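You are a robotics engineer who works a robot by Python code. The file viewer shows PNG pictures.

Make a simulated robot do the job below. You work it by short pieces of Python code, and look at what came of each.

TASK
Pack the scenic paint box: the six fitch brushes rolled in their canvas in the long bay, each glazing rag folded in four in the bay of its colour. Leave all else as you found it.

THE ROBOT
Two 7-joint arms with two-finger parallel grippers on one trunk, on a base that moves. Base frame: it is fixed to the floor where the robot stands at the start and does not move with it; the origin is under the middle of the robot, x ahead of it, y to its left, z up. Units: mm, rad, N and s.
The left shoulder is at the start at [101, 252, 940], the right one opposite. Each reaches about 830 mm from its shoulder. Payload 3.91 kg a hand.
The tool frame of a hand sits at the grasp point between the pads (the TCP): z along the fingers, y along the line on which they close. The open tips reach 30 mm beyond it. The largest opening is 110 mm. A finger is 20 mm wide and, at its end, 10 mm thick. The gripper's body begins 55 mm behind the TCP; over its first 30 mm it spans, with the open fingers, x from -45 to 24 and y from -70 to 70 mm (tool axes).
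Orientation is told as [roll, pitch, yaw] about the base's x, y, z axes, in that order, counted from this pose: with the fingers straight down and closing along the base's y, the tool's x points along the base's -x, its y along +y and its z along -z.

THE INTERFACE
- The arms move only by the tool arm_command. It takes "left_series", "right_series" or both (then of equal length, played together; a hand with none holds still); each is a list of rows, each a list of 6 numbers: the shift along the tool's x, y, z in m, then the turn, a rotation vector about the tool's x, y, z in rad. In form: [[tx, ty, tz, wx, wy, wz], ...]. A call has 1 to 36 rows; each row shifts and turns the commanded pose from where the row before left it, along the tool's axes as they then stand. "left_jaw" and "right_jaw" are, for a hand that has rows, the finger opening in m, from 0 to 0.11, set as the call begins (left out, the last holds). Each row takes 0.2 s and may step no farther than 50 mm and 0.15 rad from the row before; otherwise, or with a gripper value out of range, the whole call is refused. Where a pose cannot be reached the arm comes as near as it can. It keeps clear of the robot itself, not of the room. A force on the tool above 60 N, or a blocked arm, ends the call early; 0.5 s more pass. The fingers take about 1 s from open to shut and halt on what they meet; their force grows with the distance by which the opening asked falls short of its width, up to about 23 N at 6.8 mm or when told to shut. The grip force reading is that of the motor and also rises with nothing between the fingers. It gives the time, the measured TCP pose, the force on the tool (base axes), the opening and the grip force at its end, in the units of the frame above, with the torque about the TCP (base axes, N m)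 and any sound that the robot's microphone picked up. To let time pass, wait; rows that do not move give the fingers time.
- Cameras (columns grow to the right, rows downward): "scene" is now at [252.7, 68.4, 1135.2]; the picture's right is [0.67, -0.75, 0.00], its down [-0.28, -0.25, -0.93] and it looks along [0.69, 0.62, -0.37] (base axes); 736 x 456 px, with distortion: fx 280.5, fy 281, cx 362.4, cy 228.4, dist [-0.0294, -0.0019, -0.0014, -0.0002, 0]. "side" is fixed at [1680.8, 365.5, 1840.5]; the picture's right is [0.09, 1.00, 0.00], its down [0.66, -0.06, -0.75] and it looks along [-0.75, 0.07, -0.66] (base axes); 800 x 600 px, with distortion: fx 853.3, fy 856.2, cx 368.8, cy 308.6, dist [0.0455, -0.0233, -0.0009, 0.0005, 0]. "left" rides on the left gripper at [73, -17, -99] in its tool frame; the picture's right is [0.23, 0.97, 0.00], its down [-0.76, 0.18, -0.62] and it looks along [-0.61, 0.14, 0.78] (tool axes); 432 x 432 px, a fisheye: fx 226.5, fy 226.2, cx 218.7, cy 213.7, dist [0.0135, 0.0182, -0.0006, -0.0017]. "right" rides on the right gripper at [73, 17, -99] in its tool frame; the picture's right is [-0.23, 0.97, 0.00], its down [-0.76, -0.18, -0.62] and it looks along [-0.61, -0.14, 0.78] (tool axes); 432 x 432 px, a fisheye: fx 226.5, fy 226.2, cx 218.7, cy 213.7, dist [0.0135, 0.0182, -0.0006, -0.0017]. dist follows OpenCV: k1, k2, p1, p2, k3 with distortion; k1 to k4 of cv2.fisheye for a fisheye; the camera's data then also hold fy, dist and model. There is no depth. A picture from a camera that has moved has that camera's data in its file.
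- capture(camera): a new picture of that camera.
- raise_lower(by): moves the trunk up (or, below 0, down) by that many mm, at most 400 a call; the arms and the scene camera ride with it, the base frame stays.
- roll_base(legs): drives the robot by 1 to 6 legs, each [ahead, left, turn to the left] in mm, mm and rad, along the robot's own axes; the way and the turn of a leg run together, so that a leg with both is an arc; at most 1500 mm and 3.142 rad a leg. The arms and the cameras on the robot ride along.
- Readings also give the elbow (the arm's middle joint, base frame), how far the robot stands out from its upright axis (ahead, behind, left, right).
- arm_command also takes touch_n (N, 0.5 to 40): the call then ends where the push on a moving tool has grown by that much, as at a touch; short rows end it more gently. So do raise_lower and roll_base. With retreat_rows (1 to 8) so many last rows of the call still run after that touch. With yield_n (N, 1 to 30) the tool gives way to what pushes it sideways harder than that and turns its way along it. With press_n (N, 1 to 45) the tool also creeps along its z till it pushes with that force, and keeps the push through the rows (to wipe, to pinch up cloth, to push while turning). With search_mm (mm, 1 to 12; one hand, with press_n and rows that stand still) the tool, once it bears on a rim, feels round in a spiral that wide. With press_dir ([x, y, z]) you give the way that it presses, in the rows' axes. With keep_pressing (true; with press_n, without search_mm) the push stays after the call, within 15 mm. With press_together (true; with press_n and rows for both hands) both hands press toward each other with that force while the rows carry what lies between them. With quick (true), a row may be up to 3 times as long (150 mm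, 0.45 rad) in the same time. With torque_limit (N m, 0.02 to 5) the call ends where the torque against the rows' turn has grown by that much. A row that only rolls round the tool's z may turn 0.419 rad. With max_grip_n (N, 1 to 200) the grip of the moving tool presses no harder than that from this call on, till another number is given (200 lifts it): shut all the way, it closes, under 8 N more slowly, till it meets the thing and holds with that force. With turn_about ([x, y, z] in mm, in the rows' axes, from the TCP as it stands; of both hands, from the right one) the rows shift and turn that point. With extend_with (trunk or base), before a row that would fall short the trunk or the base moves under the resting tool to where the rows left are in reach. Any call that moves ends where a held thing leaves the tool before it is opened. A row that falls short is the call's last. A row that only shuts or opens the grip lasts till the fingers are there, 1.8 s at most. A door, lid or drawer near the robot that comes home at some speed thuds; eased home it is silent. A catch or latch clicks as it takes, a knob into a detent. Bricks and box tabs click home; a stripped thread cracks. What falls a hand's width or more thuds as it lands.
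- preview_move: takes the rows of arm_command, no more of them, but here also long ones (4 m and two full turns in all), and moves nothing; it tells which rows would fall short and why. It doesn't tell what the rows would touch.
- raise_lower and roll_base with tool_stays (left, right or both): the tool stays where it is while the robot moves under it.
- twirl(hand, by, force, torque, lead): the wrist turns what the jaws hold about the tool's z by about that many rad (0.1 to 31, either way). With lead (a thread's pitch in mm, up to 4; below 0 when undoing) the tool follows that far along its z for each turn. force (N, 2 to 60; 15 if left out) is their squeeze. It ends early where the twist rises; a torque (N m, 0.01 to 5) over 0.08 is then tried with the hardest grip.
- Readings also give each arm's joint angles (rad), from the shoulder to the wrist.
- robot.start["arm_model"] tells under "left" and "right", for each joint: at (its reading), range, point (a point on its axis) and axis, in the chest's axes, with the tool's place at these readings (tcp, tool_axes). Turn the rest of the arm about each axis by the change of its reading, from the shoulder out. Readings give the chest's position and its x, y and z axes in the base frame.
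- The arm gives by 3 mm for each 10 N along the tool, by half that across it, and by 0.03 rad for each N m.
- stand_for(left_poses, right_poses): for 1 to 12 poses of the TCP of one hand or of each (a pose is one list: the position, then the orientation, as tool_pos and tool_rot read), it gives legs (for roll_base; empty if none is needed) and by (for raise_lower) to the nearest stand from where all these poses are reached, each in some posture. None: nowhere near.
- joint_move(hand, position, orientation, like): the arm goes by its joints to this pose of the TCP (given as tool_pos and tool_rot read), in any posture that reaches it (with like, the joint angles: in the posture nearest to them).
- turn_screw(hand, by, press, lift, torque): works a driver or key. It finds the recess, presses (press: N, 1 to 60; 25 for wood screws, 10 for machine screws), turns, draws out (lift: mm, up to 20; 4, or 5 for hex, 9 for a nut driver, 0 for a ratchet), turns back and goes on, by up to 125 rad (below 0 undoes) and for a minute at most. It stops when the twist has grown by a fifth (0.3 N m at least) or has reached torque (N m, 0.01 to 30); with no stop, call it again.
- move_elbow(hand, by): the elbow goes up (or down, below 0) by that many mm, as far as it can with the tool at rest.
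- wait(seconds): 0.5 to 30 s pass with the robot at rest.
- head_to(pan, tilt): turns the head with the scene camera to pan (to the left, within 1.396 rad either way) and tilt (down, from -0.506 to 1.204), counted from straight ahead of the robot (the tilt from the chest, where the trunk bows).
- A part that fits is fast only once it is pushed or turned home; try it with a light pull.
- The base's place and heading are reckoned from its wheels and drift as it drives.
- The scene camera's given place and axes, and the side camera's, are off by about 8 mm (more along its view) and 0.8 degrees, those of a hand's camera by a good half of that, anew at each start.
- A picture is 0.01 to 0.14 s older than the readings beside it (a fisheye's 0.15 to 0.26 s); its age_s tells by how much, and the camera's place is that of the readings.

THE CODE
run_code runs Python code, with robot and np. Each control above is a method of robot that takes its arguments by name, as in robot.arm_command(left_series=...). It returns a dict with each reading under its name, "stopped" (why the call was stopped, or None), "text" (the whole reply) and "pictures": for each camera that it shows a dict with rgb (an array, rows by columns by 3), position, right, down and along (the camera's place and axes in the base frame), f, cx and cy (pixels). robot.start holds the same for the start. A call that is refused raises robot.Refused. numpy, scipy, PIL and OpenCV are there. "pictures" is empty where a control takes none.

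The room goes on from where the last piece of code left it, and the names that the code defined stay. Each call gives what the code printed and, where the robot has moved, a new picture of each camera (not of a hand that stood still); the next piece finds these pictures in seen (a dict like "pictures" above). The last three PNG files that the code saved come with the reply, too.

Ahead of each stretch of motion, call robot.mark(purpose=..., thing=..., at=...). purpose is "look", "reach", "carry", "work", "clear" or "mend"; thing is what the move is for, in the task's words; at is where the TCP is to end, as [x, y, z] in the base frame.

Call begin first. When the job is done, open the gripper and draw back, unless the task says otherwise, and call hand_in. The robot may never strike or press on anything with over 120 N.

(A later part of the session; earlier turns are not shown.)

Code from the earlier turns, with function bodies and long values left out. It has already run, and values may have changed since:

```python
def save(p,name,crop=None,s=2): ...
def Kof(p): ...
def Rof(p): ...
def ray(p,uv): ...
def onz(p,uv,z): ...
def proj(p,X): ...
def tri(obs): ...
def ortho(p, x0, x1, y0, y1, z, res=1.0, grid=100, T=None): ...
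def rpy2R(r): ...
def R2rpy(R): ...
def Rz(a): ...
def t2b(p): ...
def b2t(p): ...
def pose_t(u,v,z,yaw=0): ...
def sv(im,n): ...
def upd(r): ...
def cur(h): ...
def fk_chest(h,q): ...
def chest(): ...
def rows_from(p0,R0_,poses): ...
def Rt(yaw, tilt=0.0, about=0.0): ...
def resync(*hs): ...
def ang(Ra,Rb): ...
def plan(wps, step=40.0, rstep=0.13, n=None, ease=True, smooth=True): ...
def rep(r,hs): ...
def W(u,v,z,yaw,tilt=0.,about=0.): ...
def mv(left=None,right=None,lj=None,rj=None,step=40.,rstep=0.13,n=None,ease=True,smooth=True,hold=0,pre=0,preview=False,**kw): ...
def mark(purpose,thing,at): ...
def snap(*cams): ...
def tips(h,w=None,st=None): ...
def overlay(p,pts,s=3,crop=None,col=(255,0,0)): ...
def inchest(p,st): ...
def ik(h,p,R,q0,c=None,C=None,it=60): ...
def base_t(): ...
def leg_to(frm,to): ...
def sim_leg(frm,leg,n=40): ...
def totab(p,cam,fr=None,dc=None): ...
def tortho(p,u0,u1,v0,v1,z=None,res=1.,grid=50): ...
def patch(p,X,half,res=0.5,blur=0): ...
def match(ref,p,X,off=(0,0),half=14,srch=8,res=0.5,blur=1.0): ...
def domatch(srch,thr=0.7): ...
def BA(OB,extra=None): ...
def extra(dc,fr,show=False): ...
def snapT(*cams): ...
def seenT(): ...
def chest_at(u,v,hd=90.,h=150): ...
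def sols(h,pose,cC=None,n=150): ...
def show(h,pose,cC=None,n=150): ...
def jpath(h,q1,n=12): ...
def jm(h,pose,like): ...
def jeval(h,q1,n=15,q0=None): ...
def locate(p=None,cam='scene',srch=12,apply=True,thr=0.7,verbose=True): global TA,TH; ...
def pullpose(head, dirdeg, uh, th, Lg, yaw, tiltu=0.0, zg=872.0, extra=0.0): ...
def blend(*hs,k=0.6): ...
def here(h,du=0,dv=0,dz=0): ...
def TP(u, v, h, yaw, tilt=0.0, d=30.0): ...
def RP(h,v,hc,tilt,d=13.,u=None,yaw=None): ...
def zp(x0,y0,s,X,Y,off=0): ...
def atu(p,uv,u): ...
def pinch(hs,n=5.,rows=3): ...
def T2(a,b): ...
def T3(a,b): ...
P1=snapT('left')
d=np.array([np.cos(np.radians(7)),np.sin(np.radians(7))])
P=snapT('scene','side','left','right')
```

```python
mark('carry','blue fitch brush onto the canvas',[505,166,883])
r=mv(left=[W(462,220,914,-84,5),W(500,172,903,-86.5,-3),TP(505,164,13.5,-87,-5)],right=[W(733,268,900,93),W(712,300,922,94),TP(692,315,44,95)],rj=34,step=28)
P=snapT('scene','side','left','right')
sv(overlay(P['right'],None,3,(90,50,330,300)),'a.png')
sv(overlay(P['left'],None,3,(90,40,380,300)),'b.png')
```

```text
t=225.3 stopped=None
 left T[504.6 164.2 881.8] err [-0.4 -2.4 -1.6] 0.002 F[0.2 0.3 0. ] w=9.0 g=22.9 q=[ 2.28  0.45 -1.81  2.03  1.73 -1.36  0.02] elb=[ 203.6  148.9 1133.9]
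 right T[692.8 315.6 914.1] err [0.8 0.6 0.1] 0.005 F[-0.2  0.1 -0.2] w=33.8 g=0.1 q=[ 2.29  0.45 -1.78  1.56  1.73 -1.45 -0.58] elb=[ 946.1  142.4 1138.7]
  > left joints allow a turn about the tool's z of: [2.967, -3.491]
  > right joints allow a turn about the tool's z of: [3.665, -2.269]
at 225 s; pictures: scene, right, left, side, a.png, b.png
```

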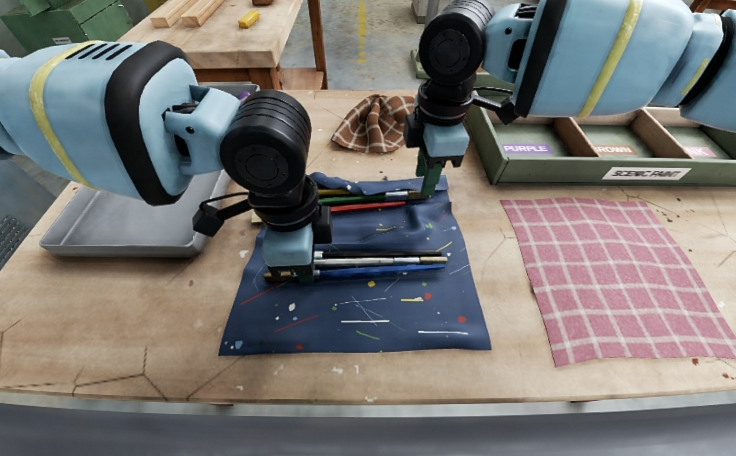

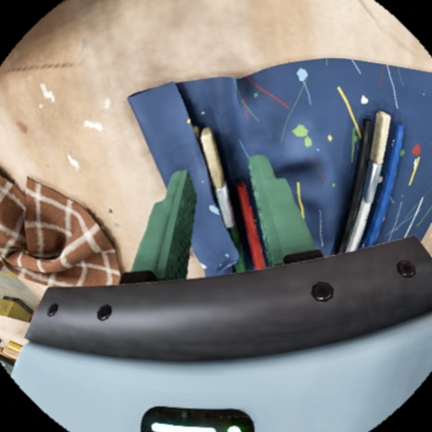

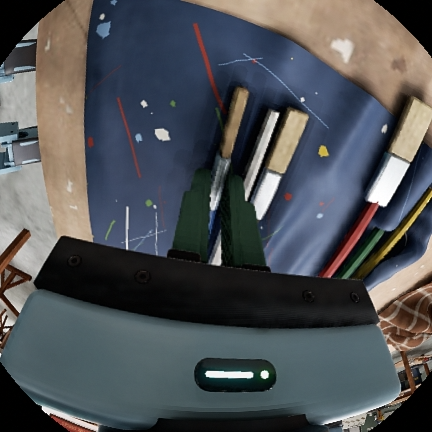

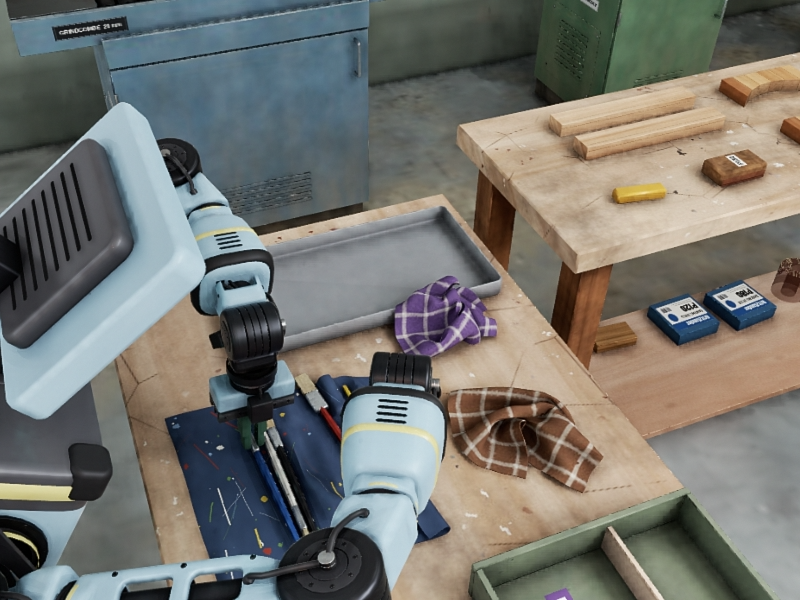

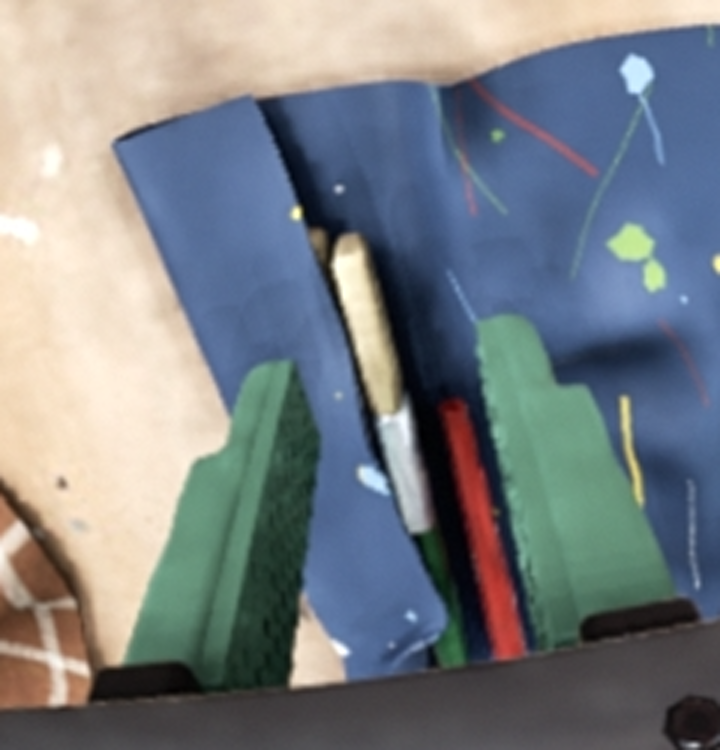

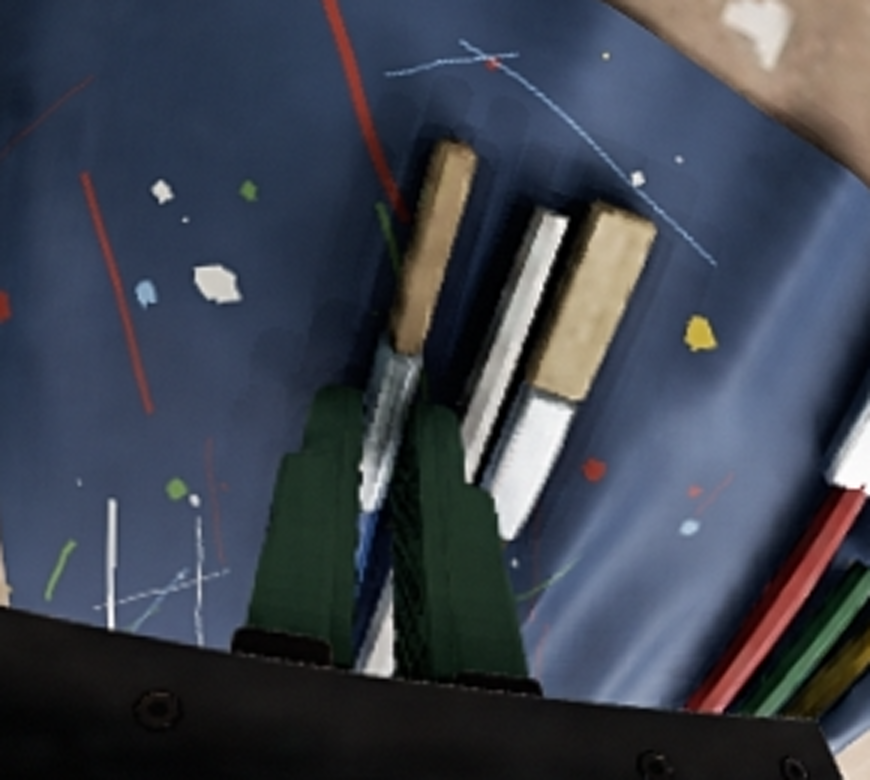

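```python
sv(np.hstack([overlay(P['side'],None,8,(280,360,370,450)),overlay(P['left'],None,4,(330,85,432,265))]),'a.png')
sv(overlay(P['scene'],None,6,(260,160,470,290)),'b.png')
```

```text
at 225 s; pictures: a.png, b.png
```

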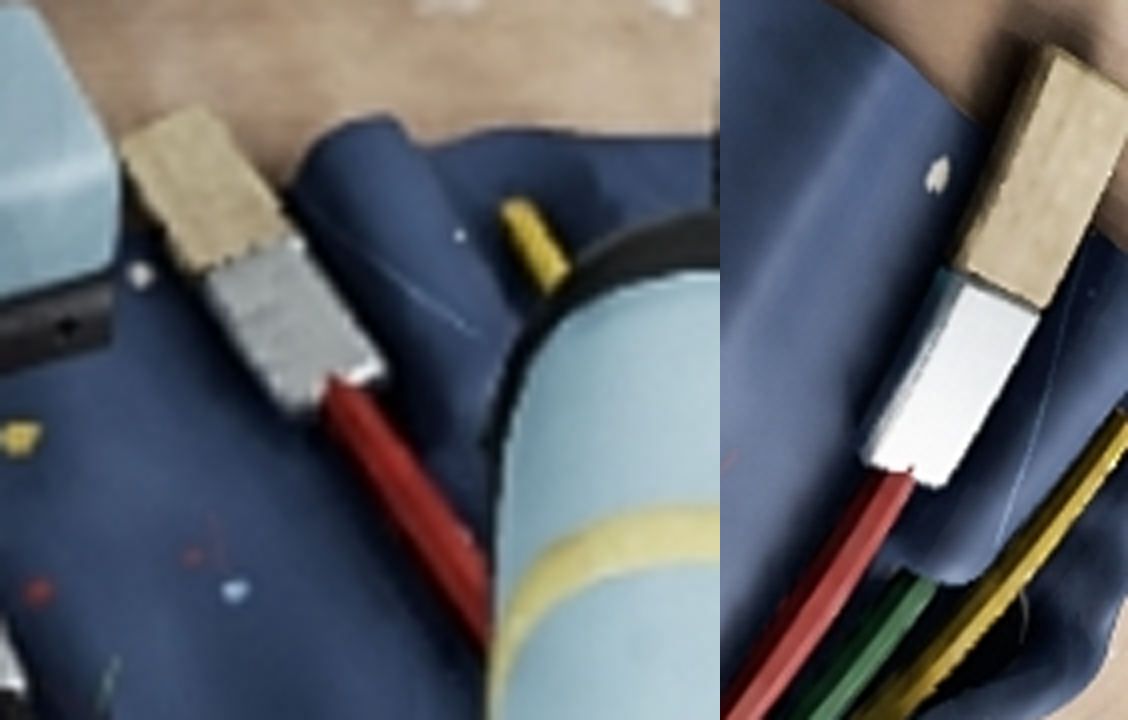

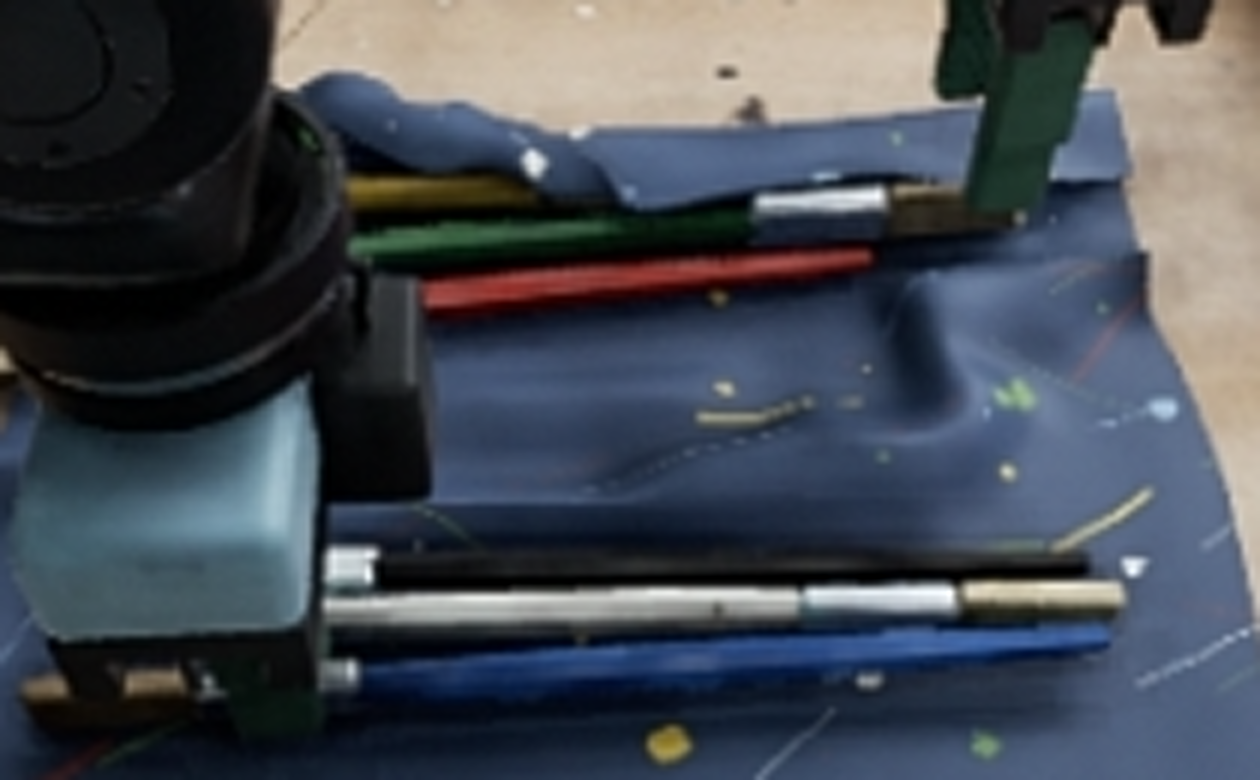

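```python
def T4(a,b): return tri([(P['side'],zp(280,360,8,*a)),(P['left'],zp(330,85,4,*b,off=720))])
for n,a,b in[('red end near',(122,145),(1055,50)),('red j1 near',(205,272),(965,280)),('red j1 far',(300,235),(1040,312)),('red j2 near',(290,408),(872,462)),('red j2 far',(385,368),(945,485)),('red j2 mid',(335,378),(912,468))]:
    print(n,T4(a,b))
def T5(a,b): return tri([(P['scene'],zp(260,160,6,*a)),(P['right'],zp(90,50,3,*b))])
for n,a,b in[('red tip',(872,258),(455,402)),('green j1 top',(886,193),(393,414)),('green j2 top',(755,203),(420,532)),('hem corner',(1128,178),(253,97)),('fold corner',(1113,90),(115,145)),('white spot',(822,177),(372,478))]:
    print(n,T5(a,b))
```

```text
red end near (array([396.4, 265.1, 847.8]), [0.9, 0.9])
red j1 near (array([439.2, 268.7, 851.7]), [0.9, 0.9])
red j1 far (array([436.7, 289.2, 851.5]), [0.8, 0.8])
red j2 near (array([478. , 273.4, 851.1]), [1.7, 1.7])
red j2 far (array([475.8, 293.4, 851.8]), [1.4, 1.4])
red j2 mid (array([475.3, 283.1, 852. ]), [1.0, 1.0])
red tip (array([664.3, 303.3, 849.8]), [0.7, 0.7])
green j1 top (array([669. , 319.2, 860.3]), [1.1, 1.1])
green j2 top (array([629.4, 316.6, 859.6]), [0.4, 0.4])
hem corner (array([747.6, 338.2, 847.4]), [0.3, 0.3])
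fold corner (array([745.6, 367.6, 856.8]), [0.2, 0.2])
white spot (array([650.2, 327. , 859.6]), [0.5, 0.5])
at 225 s; pictures: none, as the robot has not moved
```

```python
blend('left',k=0.8)
mark('clear','blue fitch brush',[505,166,910])
r=mv(left=[],hold=2,lj=19)
mark('reach','red fitch brush',[412,276,873])
r=mv(left=[W(503,166,912,-87,-3),W(440,240,922,-85),TP(413,276,24,-84)],step=35,lj=19)
P=snapT('scene','side','left')
sv(overlay(P['left'],[[412,266,850],[412,287,850]],3,(90,40,380,300)),'b.png')
```

```text
t=226.1 stopped=None
 left T[504.2 164.1 881.7] err [-0.4 -0.6 -0.4] 0.001 F[-0.5 -0.9  0.1] w=19.2 g=0.0 q=[ 2.28  0.45 -1.81  2.03  1.73 -1.36  0.02] elb=[ 203.6  148.9 1133.9]
  > left joints allow a turn about the tool's z of: [2.967, -3.491]
t=228.0 stopped=None
 left T[414.5 277.9 894.7] err [1.5 1.9 0.7] 0.006 F[-0.4 -0.4  0.9] w=19.2 g=0.0 q=[ 2.3   0.62 -1.82  1.78  1.7  -1.4  -0.33] elb=[ 152.   122.2 1133.3]
  > left joints allow a turn about the tool's z of: [2.618, -3.316]
at 228 s; pictures: scene, left, side, b.png
```

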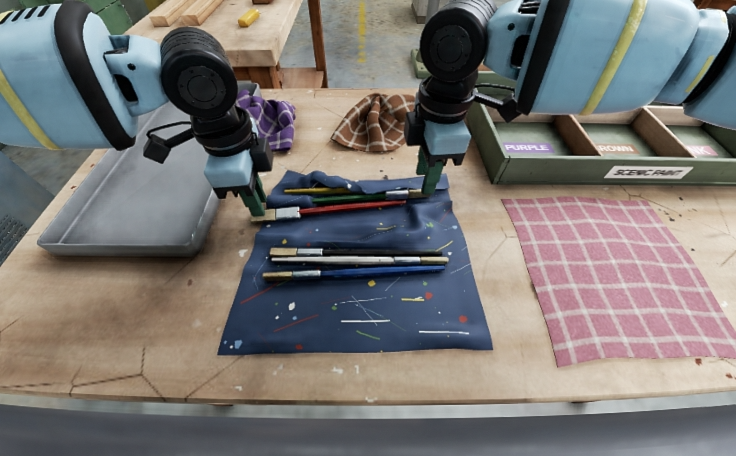

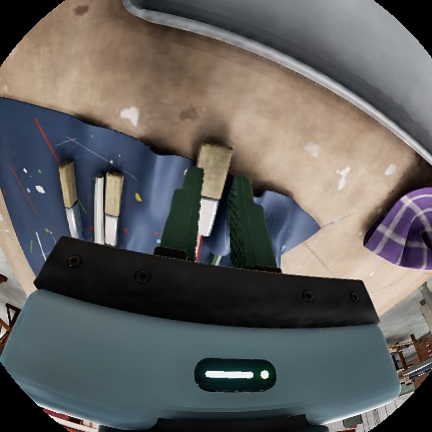

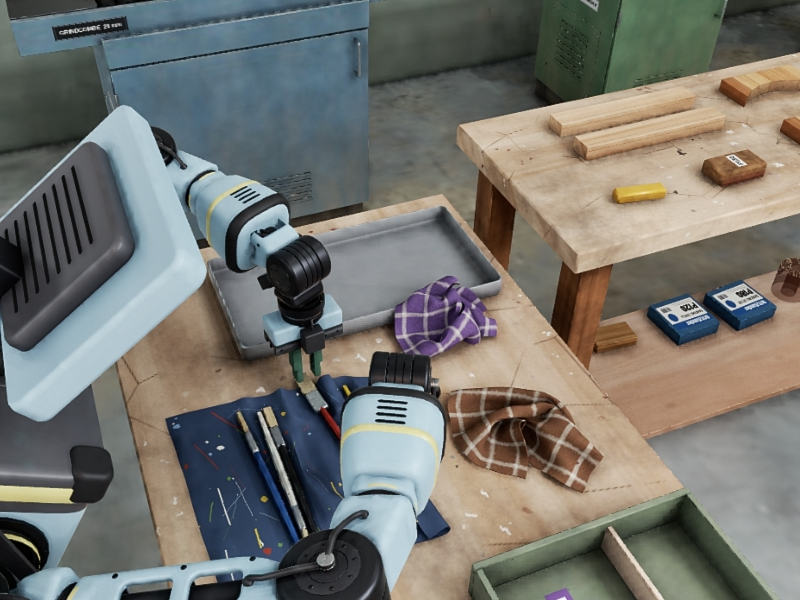

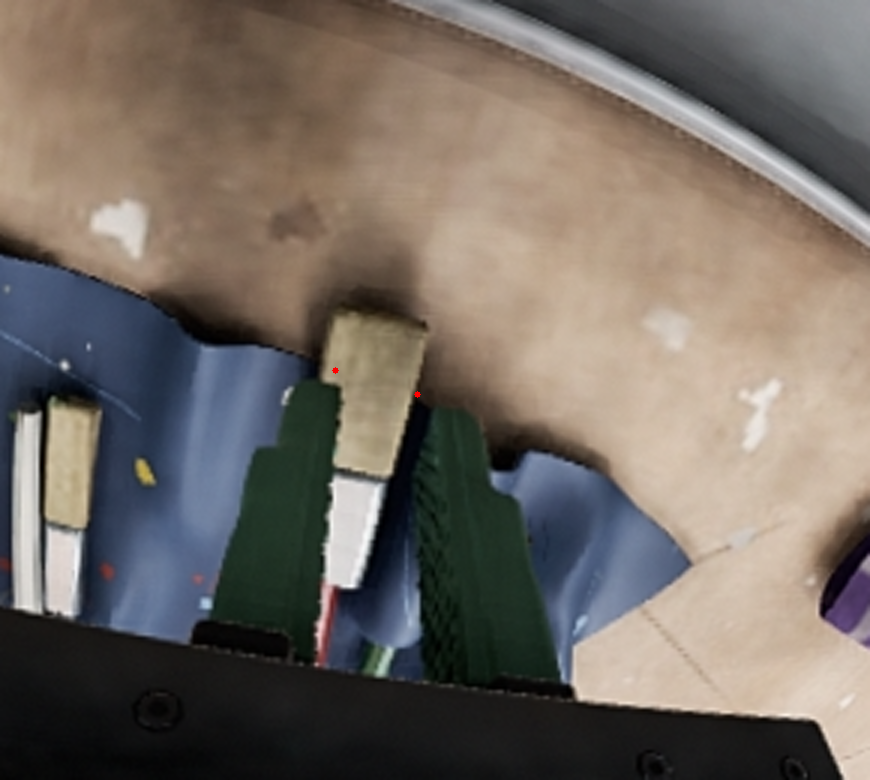

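```python
for px in[(310,358),(335,310),(428,325),(430,410),(500,465)]: print(onz(P['left'],zp(90,40,3,*px),844),onz(P['left'],zp(90,40,3,*px),850))
r=mv(left=[TP(407,274.5,14,-84),TP(405,274.5,3,-84)],lj=34,step=9,pre=1)
r=mv(left=[],hold=3,lj=0)
mark('carry','red fitch brush onto the canvas',[452,170,886])
r=mv(left=[W(405,273,890,-84),W(412,255,906,-84.5)],step=20)
P=snapT('scene','side','left')
sv(tortho(P['scene'],350,850,0,450,847,0.5),'b.png')
```

```text
[413.7 259.6 844. ] [410.8 259.4 850. ]
[399.6 261.8 844. ] [397.2 261.5 850. ]
[396. 284. 844.] [393.9 282.8 850. ]
[418.  292.9 844. ] [414.9 291.4 850. ]
[427.6 317.3 844. ] [424.2 314.8 850. ]
t=229.7 stopped=None
 left T[404.9 278.3 874.1] err [-0.1  3.8  1.1] 0.007 F[0.1 1.3 0.5] w=34.0 g=0.0 q=[ 2.27  0.64 -1.84  1.79  1.66 -1.38 -0.34] elb=[ 149.4  120.1 1121.2]
  > left joints allow a turn about the tool's z of: [2.618, -3.316]
t=230.7 stopped=None
 left T[405.  278.2 874. ] err [0.  3.7 1. ] 0.007 F[ 0.3 -0.5 -0.7] w=22.6 g=22.6 q=[ 2.27  0.64 -1.84  1.79  1.66 -1.38 -0.34] elb=[ 149.4  120.1 1121.2]
  > left joints allow a turn about the tool's z of: [2.618, -3.316]
t=232.0 stopped=None
 left T[411.7 256.4 908.8] err [-0.3  1.4  2.8] 0.009 F[-0.5  0.1 -0.5] w=22.6 g=22.7 q=[ 2.33  0.65 -1.82  1.87  1.7  -1.42 -0.28] elb=[ 141.7  115.  1146.8]
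  > left joints allow a turn about the tool's z of: [2.618, -3.316]
at 232 s; pictures: scene, left, side, b.png
```

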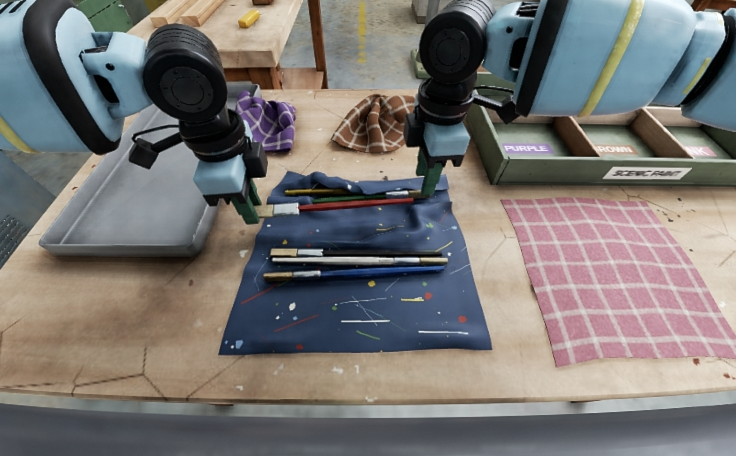

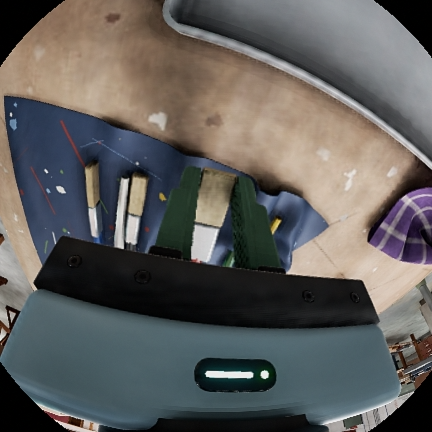

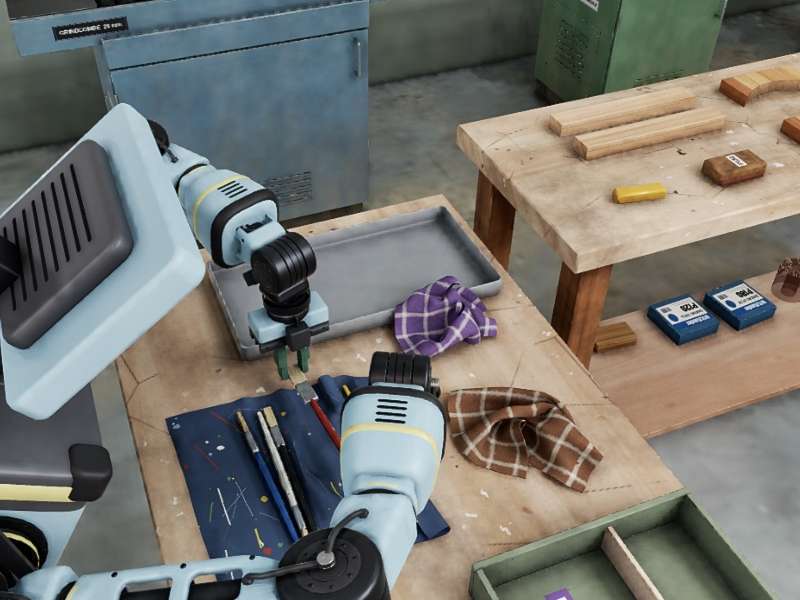

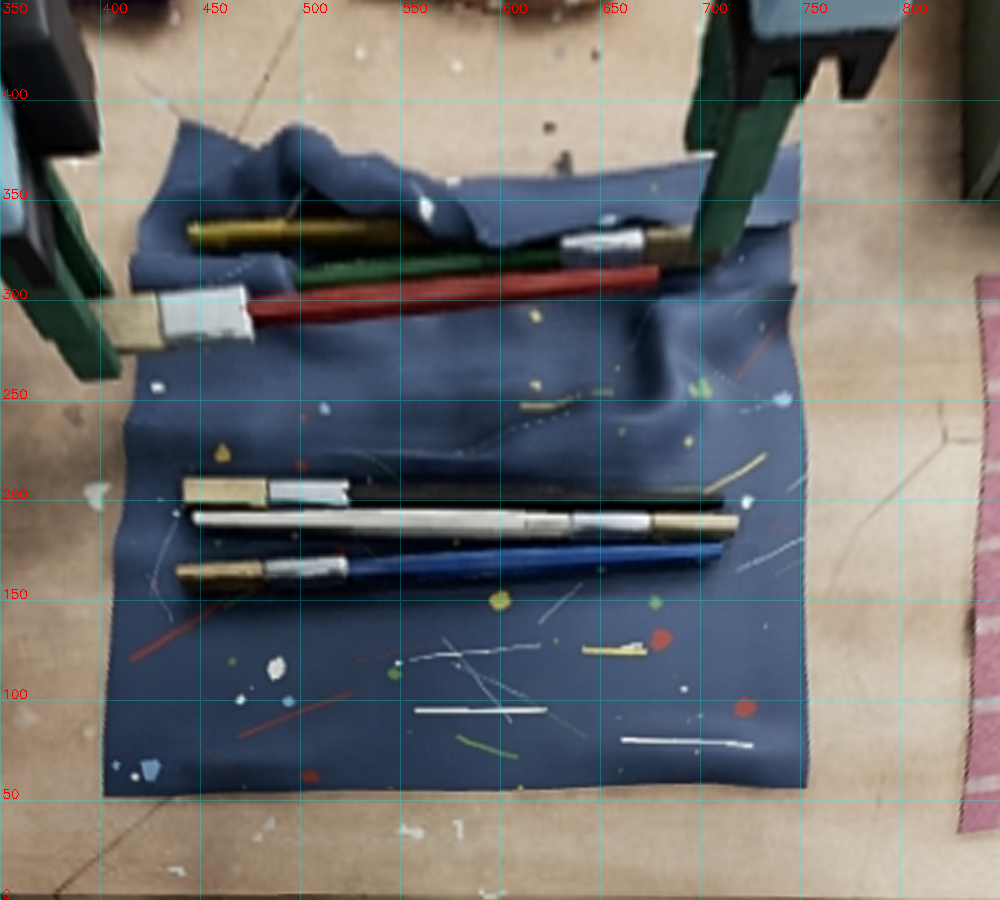

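```python
blend('left',k=0.7)
r=mv(left=[W(440,195,905,-88,-5),TP(451,178,19,-89,-8)],right=[TP(720,312,70,95),TP(740,310,75,95)],step=28)
mark('clear','red fitch brush',[451,182,915])
r=mv(left=[],hold=2,lj=31)
mark('reach','yellow fitch brush',[460,333,873])
r=mv(left=[W(451,186,915,-89,-5),W(457,290,922,-89),TP(460,332,30,-89)],step=35)
P=snapT('scene','side','left','right')
sv(overlay(P['left'],None,3,(90,40,380,300)),'a.png')
sv(tortho(P['scene'],350,850,0,450,847,0.5),'b.png')
```

```text
t=233.4 stopped=None
 left T[450.1 183.1 890.1] err [-0.9  0.9  1.4] 0.005 F[-0.4  0.2  0.1] w=22.6 g=22.8 q=[ 2.28  0.6  -1.81  2.01  1.79 -1.41 -0.18] elb=[ 160.4  124.7 1134.2]
 right T[739.9 308.8 944.4] err [-0.1 -1.2 -0.6] 0.006 F[0.3 0.2 0.3] w=33.8 g=0.0 q=[ 2.33  0.58 -1.75  1.63  1.75 -1.51 -0.64] elb=[ 985.   123.4 1147.5]
  > left joints allow a turn about the tool's z of: [2.793, -3.491]
  > right joints allow a turn about the tool's z of: [3.665, -2.269]
t=234.1 stopped=None
 left T[450.1 183.2 890. ] err [-0.9  1.   1.3] 0.010 F[-0.1  0.3 -0.6] w=30.9 g=0.1 q=[ 2.28  0.6  -1.81  2.01  1.79 -1.42 -0.19] elb=[ 160.3  127.4 1131. ]
  > left joints allow a turn about the tool's z of: [2.793, -3.491]
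t=236.0 stopped=None
 left T[460.4 331.6 899.1] err [ 0.4 -0.4 -0.9] 0.008 F[-0.6  0.5 -0.6] w=30.9 g=0.1 q=[ 2.26  0.42 -1.8   1.48  1.73 -1.43 -0.52] elb=[ 216.6  151.1 1128.9]
  > left joints allow a turn about the tool's z of: [2.443, -3.84]
at 236 s; pictures: scene, right, left, side, a.png, b.png
```

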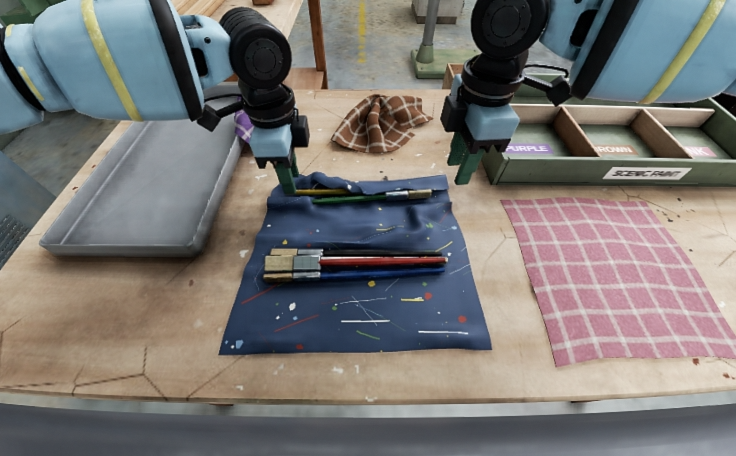

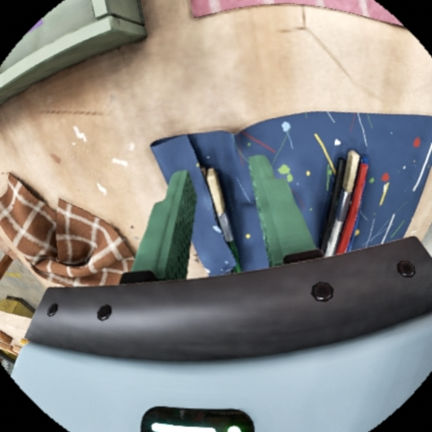

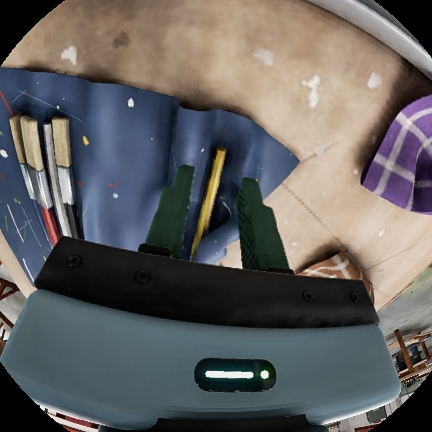

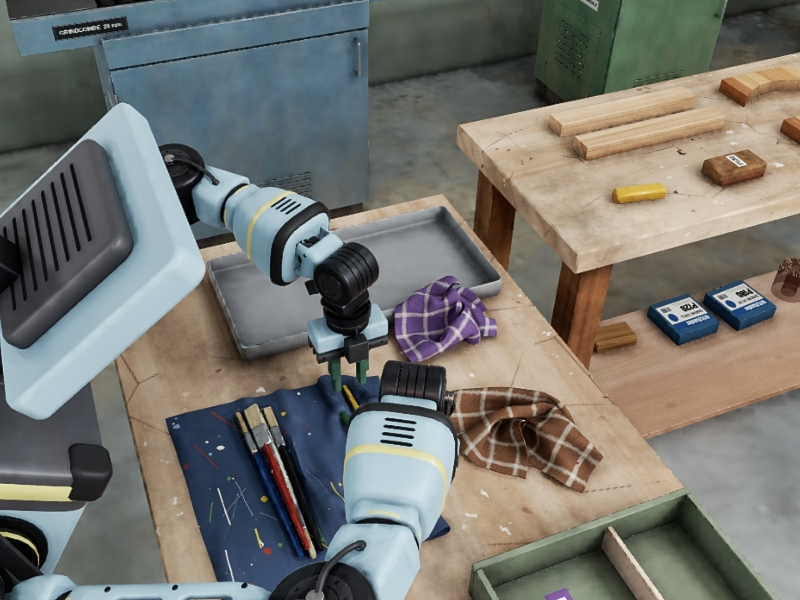

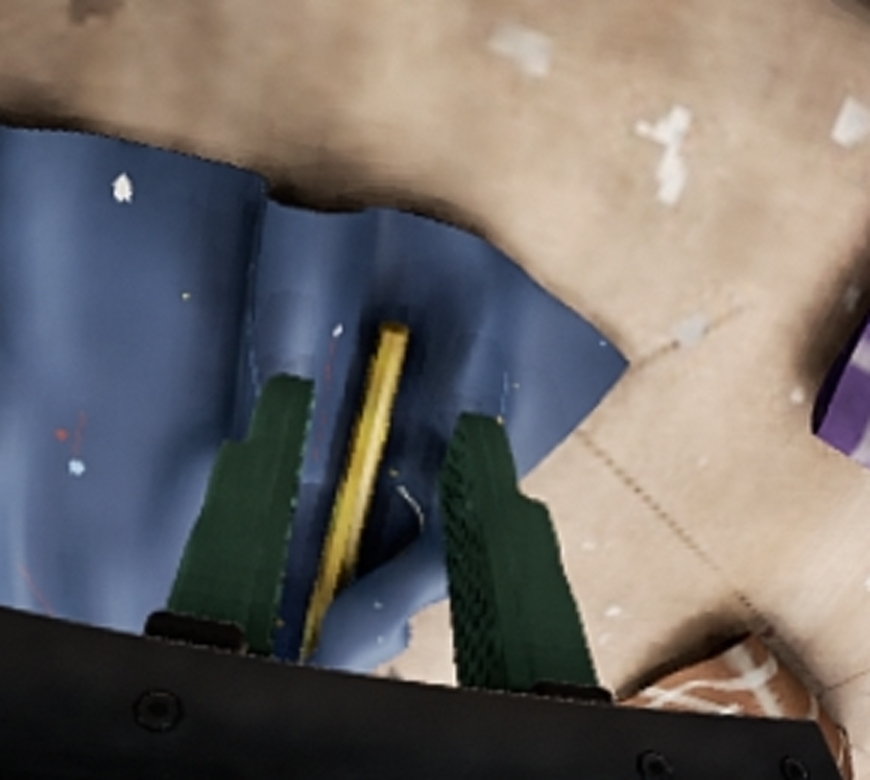

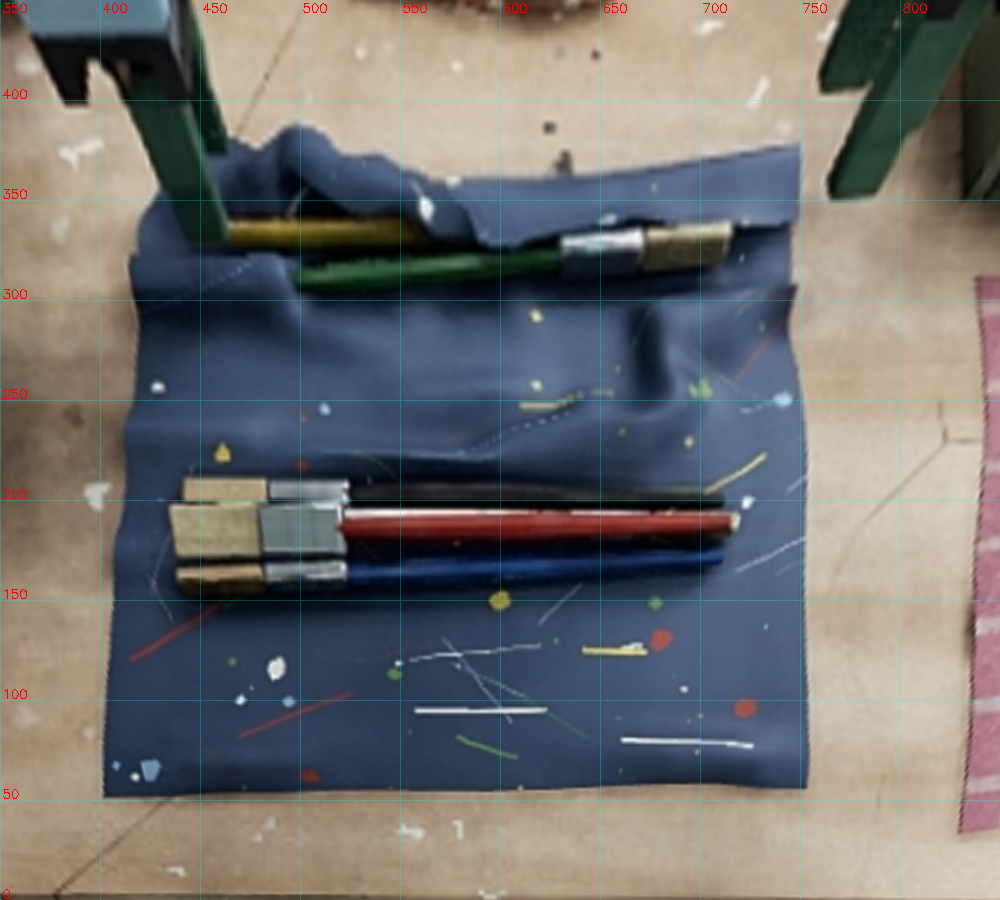

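```python
L=P['left']
print(tri([(L,zp(90,40,3,395,328)),(P['side'],(344.2,385.3))]))
for px in[(395,328),(370,450),(345,550),(315,650)]: print(onz(L,zp(90,40,3,*px),848))
print(onz(P['scene'],proj(P['scene'],np.array([[500,333.5,847.]]))[0],849))
```

```text
(array([444.3, 332. , 849.3]), [0.0, 0.0])
[444.8 332.1 848. ]
[480.1 334.3 848. ]
[516. 335. 848.]
[563.2 334.  848. ]
[500.5 331.6 849. ]
at 236 s; pictures: none, as the robot has not moved
```

```python
r=mv(left=[TP(463,333,18,-89.5),TP(464,333,6,-89.5)],lj=18,step=9,pre=1)
r=mv(left=[],hold=3,lj=0)
mark('mend','yellow fitch brush out from under the hem',[464,345,896])
r=mv(left=[here('left',0,2,8),here('left',0,10,22)],step=10)
P=snapT('scene','side','left','right')
sv(overlay(P['left'],None,3,(90,40,380,300)),'a.png')
sv(overlay(P['scene'],None,5,(240,150,480,290)),'b.png')
```

```text
t=237.5 stopped=None
 left T[465.9 332.2 874.9] err [ 1.9 -0.8 -1.1] 0.006 F[-0.2  1.4  0.8] w=17.6 g=0.0 q=[ 2.22  0.4  -1.8   1.47  1.7  -1.4  -0.52] elb=[ 220.7  154.1 1115.6]
  > left joints allow a turn about the tool's z of: [2.443, -3.84]
t=238.5 stopped=None
 left T[466.2 333.2 875.6] err [ 2.2  0.2 -0.4] 0.006 F[0.5 0.2 0.6] w=11.4 g=23.2 q=[ 2.22  0.4  -1.8   1.46  1.7  -1.4  -0.53] elb=[ 220.7  154.1 1115.6]
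  > left joints allow a turn about the tool's z of: [2.443, -3.84]
t=239.7 stopped=None
 left T[465.8 343.5 896.7] err [ 1.8  0.5 -1.3] 0.006 F[-0.5 -0.   0.7] w=11.4 g=23.3 q=[ 2.24  0.39 -1.78  1.42  1.72 -1.44 -0.56] elb=[ 221.8  155.  1126.6]
  > left joints allow a turn about the tool's z of: [2.443, -3.84]
at 240 s; pictures: scene, left, side, a.png, b.png
```

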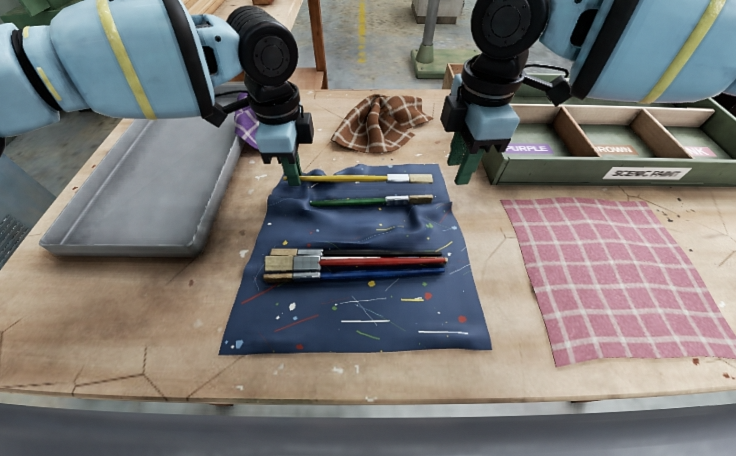

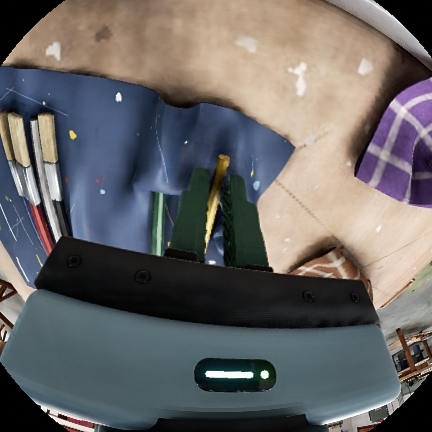

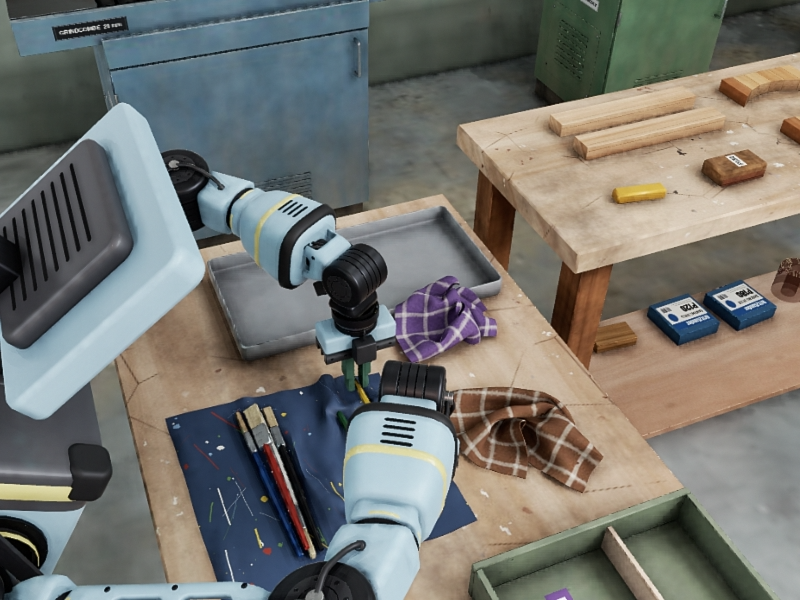

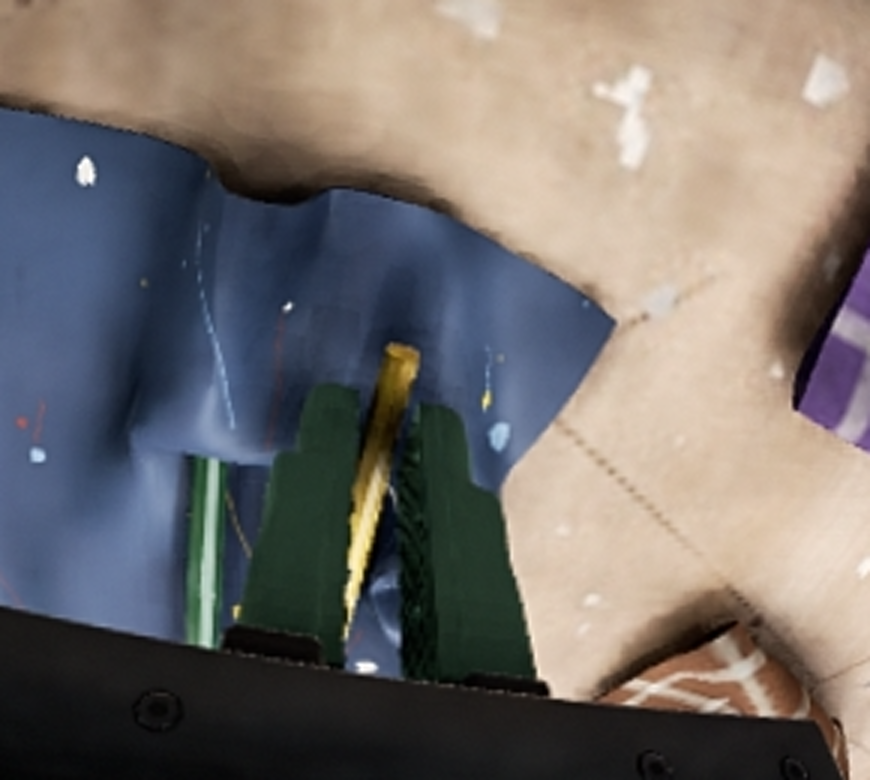

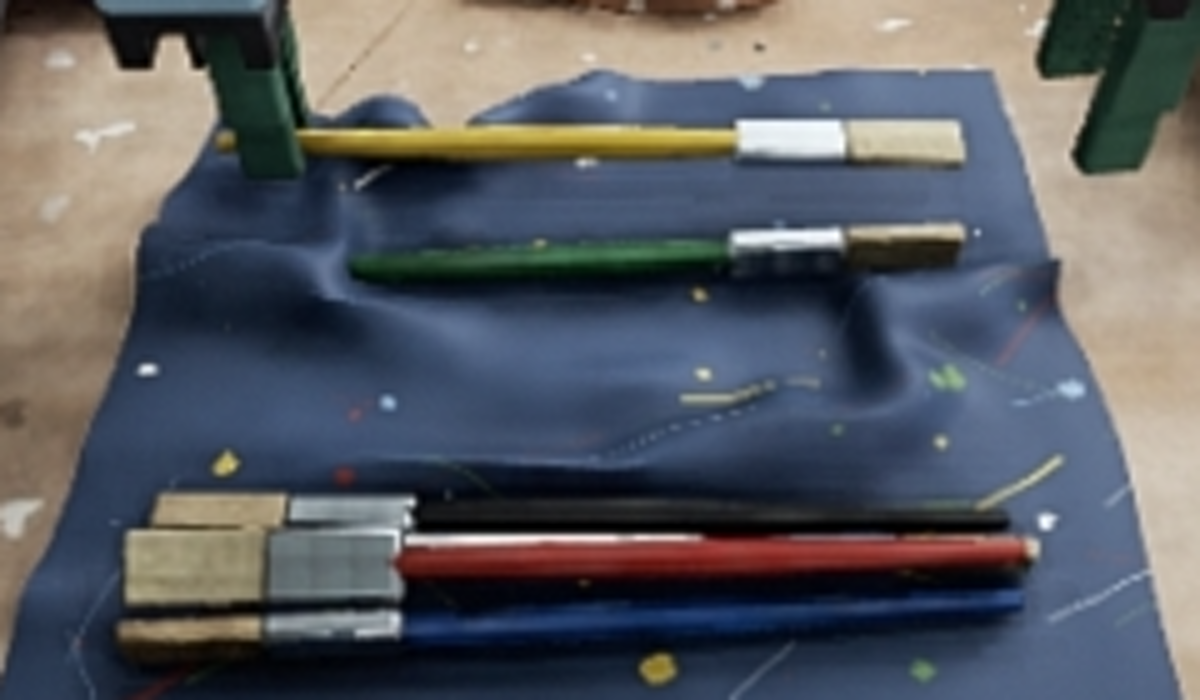

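```python
sv(overlay(P['right'],None,5,(170,130,400,280)),'a.png')
sv(overlay(P['side'],None,6,(220,390,350,570)),'b.png')
```

```text
at 240 s; pictures: a.png, b.png
```

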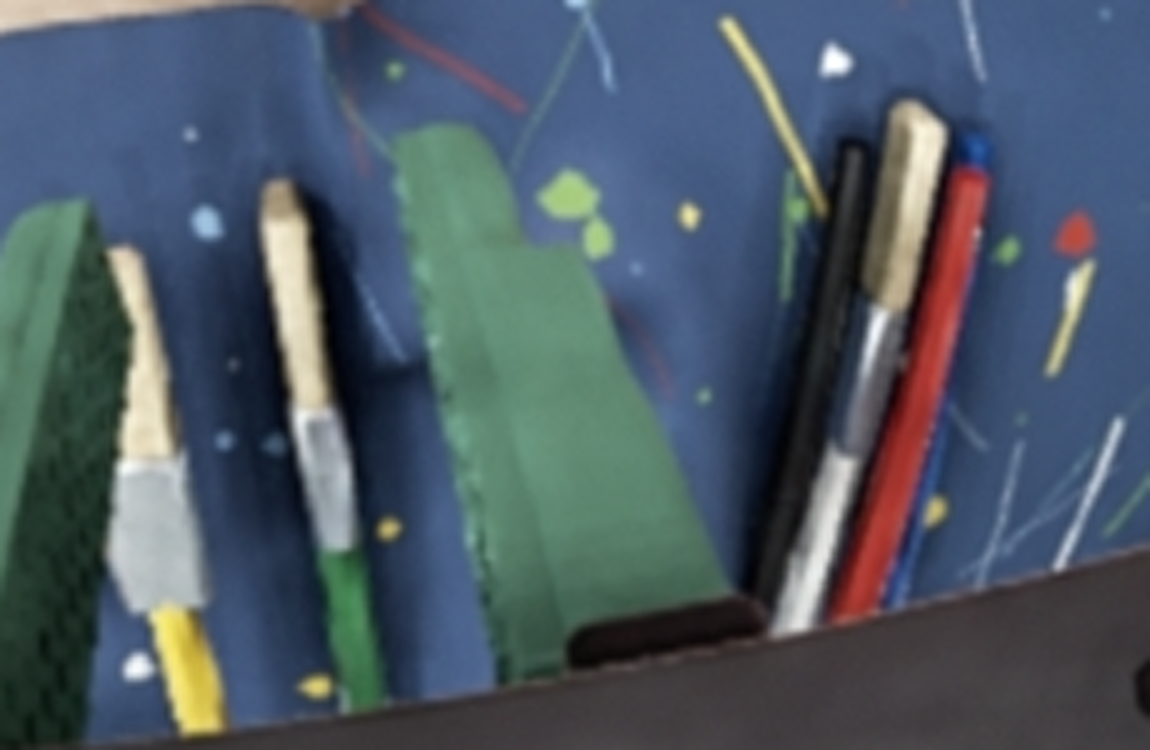

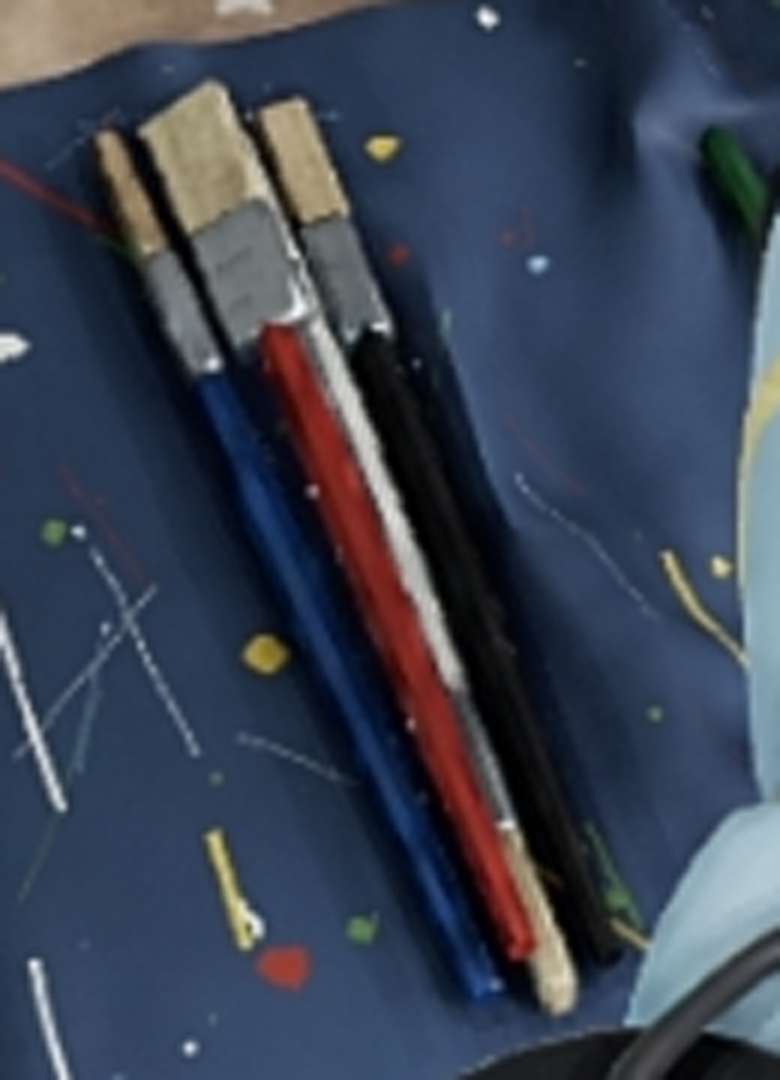

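```python
def TA_(a,b): return tri([(P['scene'],zp(240,150,5,*a)),(P['right'],zp(170,130,5,*b))])
def TB_(a,b): return tri([(P['scene'],zp(240,150,5,*a)),(P['side'],zp(220,390,6,*b))])
print('yel j2',TA_((737,141),(175,607)));print('green j1 top',TA_((845,231),(315,408)));print('green j2 top',TA_((730,236),(338,548)));print('green end top',TA_((963,228),(283,205)))
for n,a,b in[('red j2',(398,565),(280,328)),('red tip',(1028,550),(520,945)),('red head far',(267,530),(262,200)),('red head near',(267,603),(192,238)),('blue j2',(402,628),(207,372)),('blue tip',(1020,598),(487,988)),('black j2',(414,514),(372,332)),('black tip',(1008,516),(603,953))]:
    print(n,TB_(a,b))
```

```text
yel j2 (array([632. , 340.9, 874. ]), [0.0, 0.0])
green j1 top (array([669.6, 307.9, 861.3]), [1.1, 1.1])
green j2 top (array([629.2, 307. , 859.8]), [1.2, 1.2])
green end top (array([712.5, 309.4, 860. ]), [2.1, 2.1])
red j2 (array([521.9, 179.7, 858.7]), [1.2, 1.2])
red tip (array([710.2, 179.5, 863.5]), [0.1, 0.1])
red head far (array([483.2, 187.8, 863.1]), [0.4, 0.4])
red head near (array([483.9, 168.2, 856.3]), [0.9, 0.9])
blue j2 (array([524.5, 160.4, 854.5]), [0.5, 0.5])
blue tip (array([709.3, 171.1, 850. ]), [0.3, 0.3])
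black j2 (array([524.1, 202.2, 850. ]), [0.8, 0.8])
black tip (array([710.5, 198.3, 850.7]), [0.6, 0.6])
at 240 s; pictures: none, as the robot has not moved
```

```python
blend('left','right',k=0.7)
mark('carry','yellow fitch brush onto the canvas',[463,200,892])
r=mv(left=[W(465,320,912,-89.5),W(464,230,910,-89,-6),TP(463,196,22.5,-88.8,-10)],right=[TP(730,309,68,94),TP(702,308,40,92),TP(697,308.5,10,91.5)],rj=21,step=28)
P=snapT('scene','side','left','right')
sv(overlay(P['right'],None,3,(90,50,380,300)),'a.png')
sv(overlay(P['left'],None,3,(90,40,380,300)),'b.png')
```

```text
t=241.7 stopped=None
 left T[464.  202.8 891.4] err [ 1.   1.6 -0.6] 0.006 F[ 0.4  0.5 -0.3] w=11.4 g=23.0 q=[ 2.27  0.55 -1.79  1.9   1.83 -1.44 -0.23] elb=[ 174.9  137.1 1127.4]
 right T[696.9 310.3 879.5] err [-0.1  1.8 -0.5] 0.006 F[-0.1  0.9 -0.3] w=20.7 g=0.1 q=[ 2.25  0.47 -1.81  1.59  1.7  -1.39 -0.51] elb=[ 950.5  142.6 1121.7]
  > left joints allow a turn about the tool's z of: [2.793, -3.665]
  > right joints allow a turn about the tool's z of: [3.491, -2.443]
at 242 s; pictures: scene, right, left, side, a.png, b.png
```

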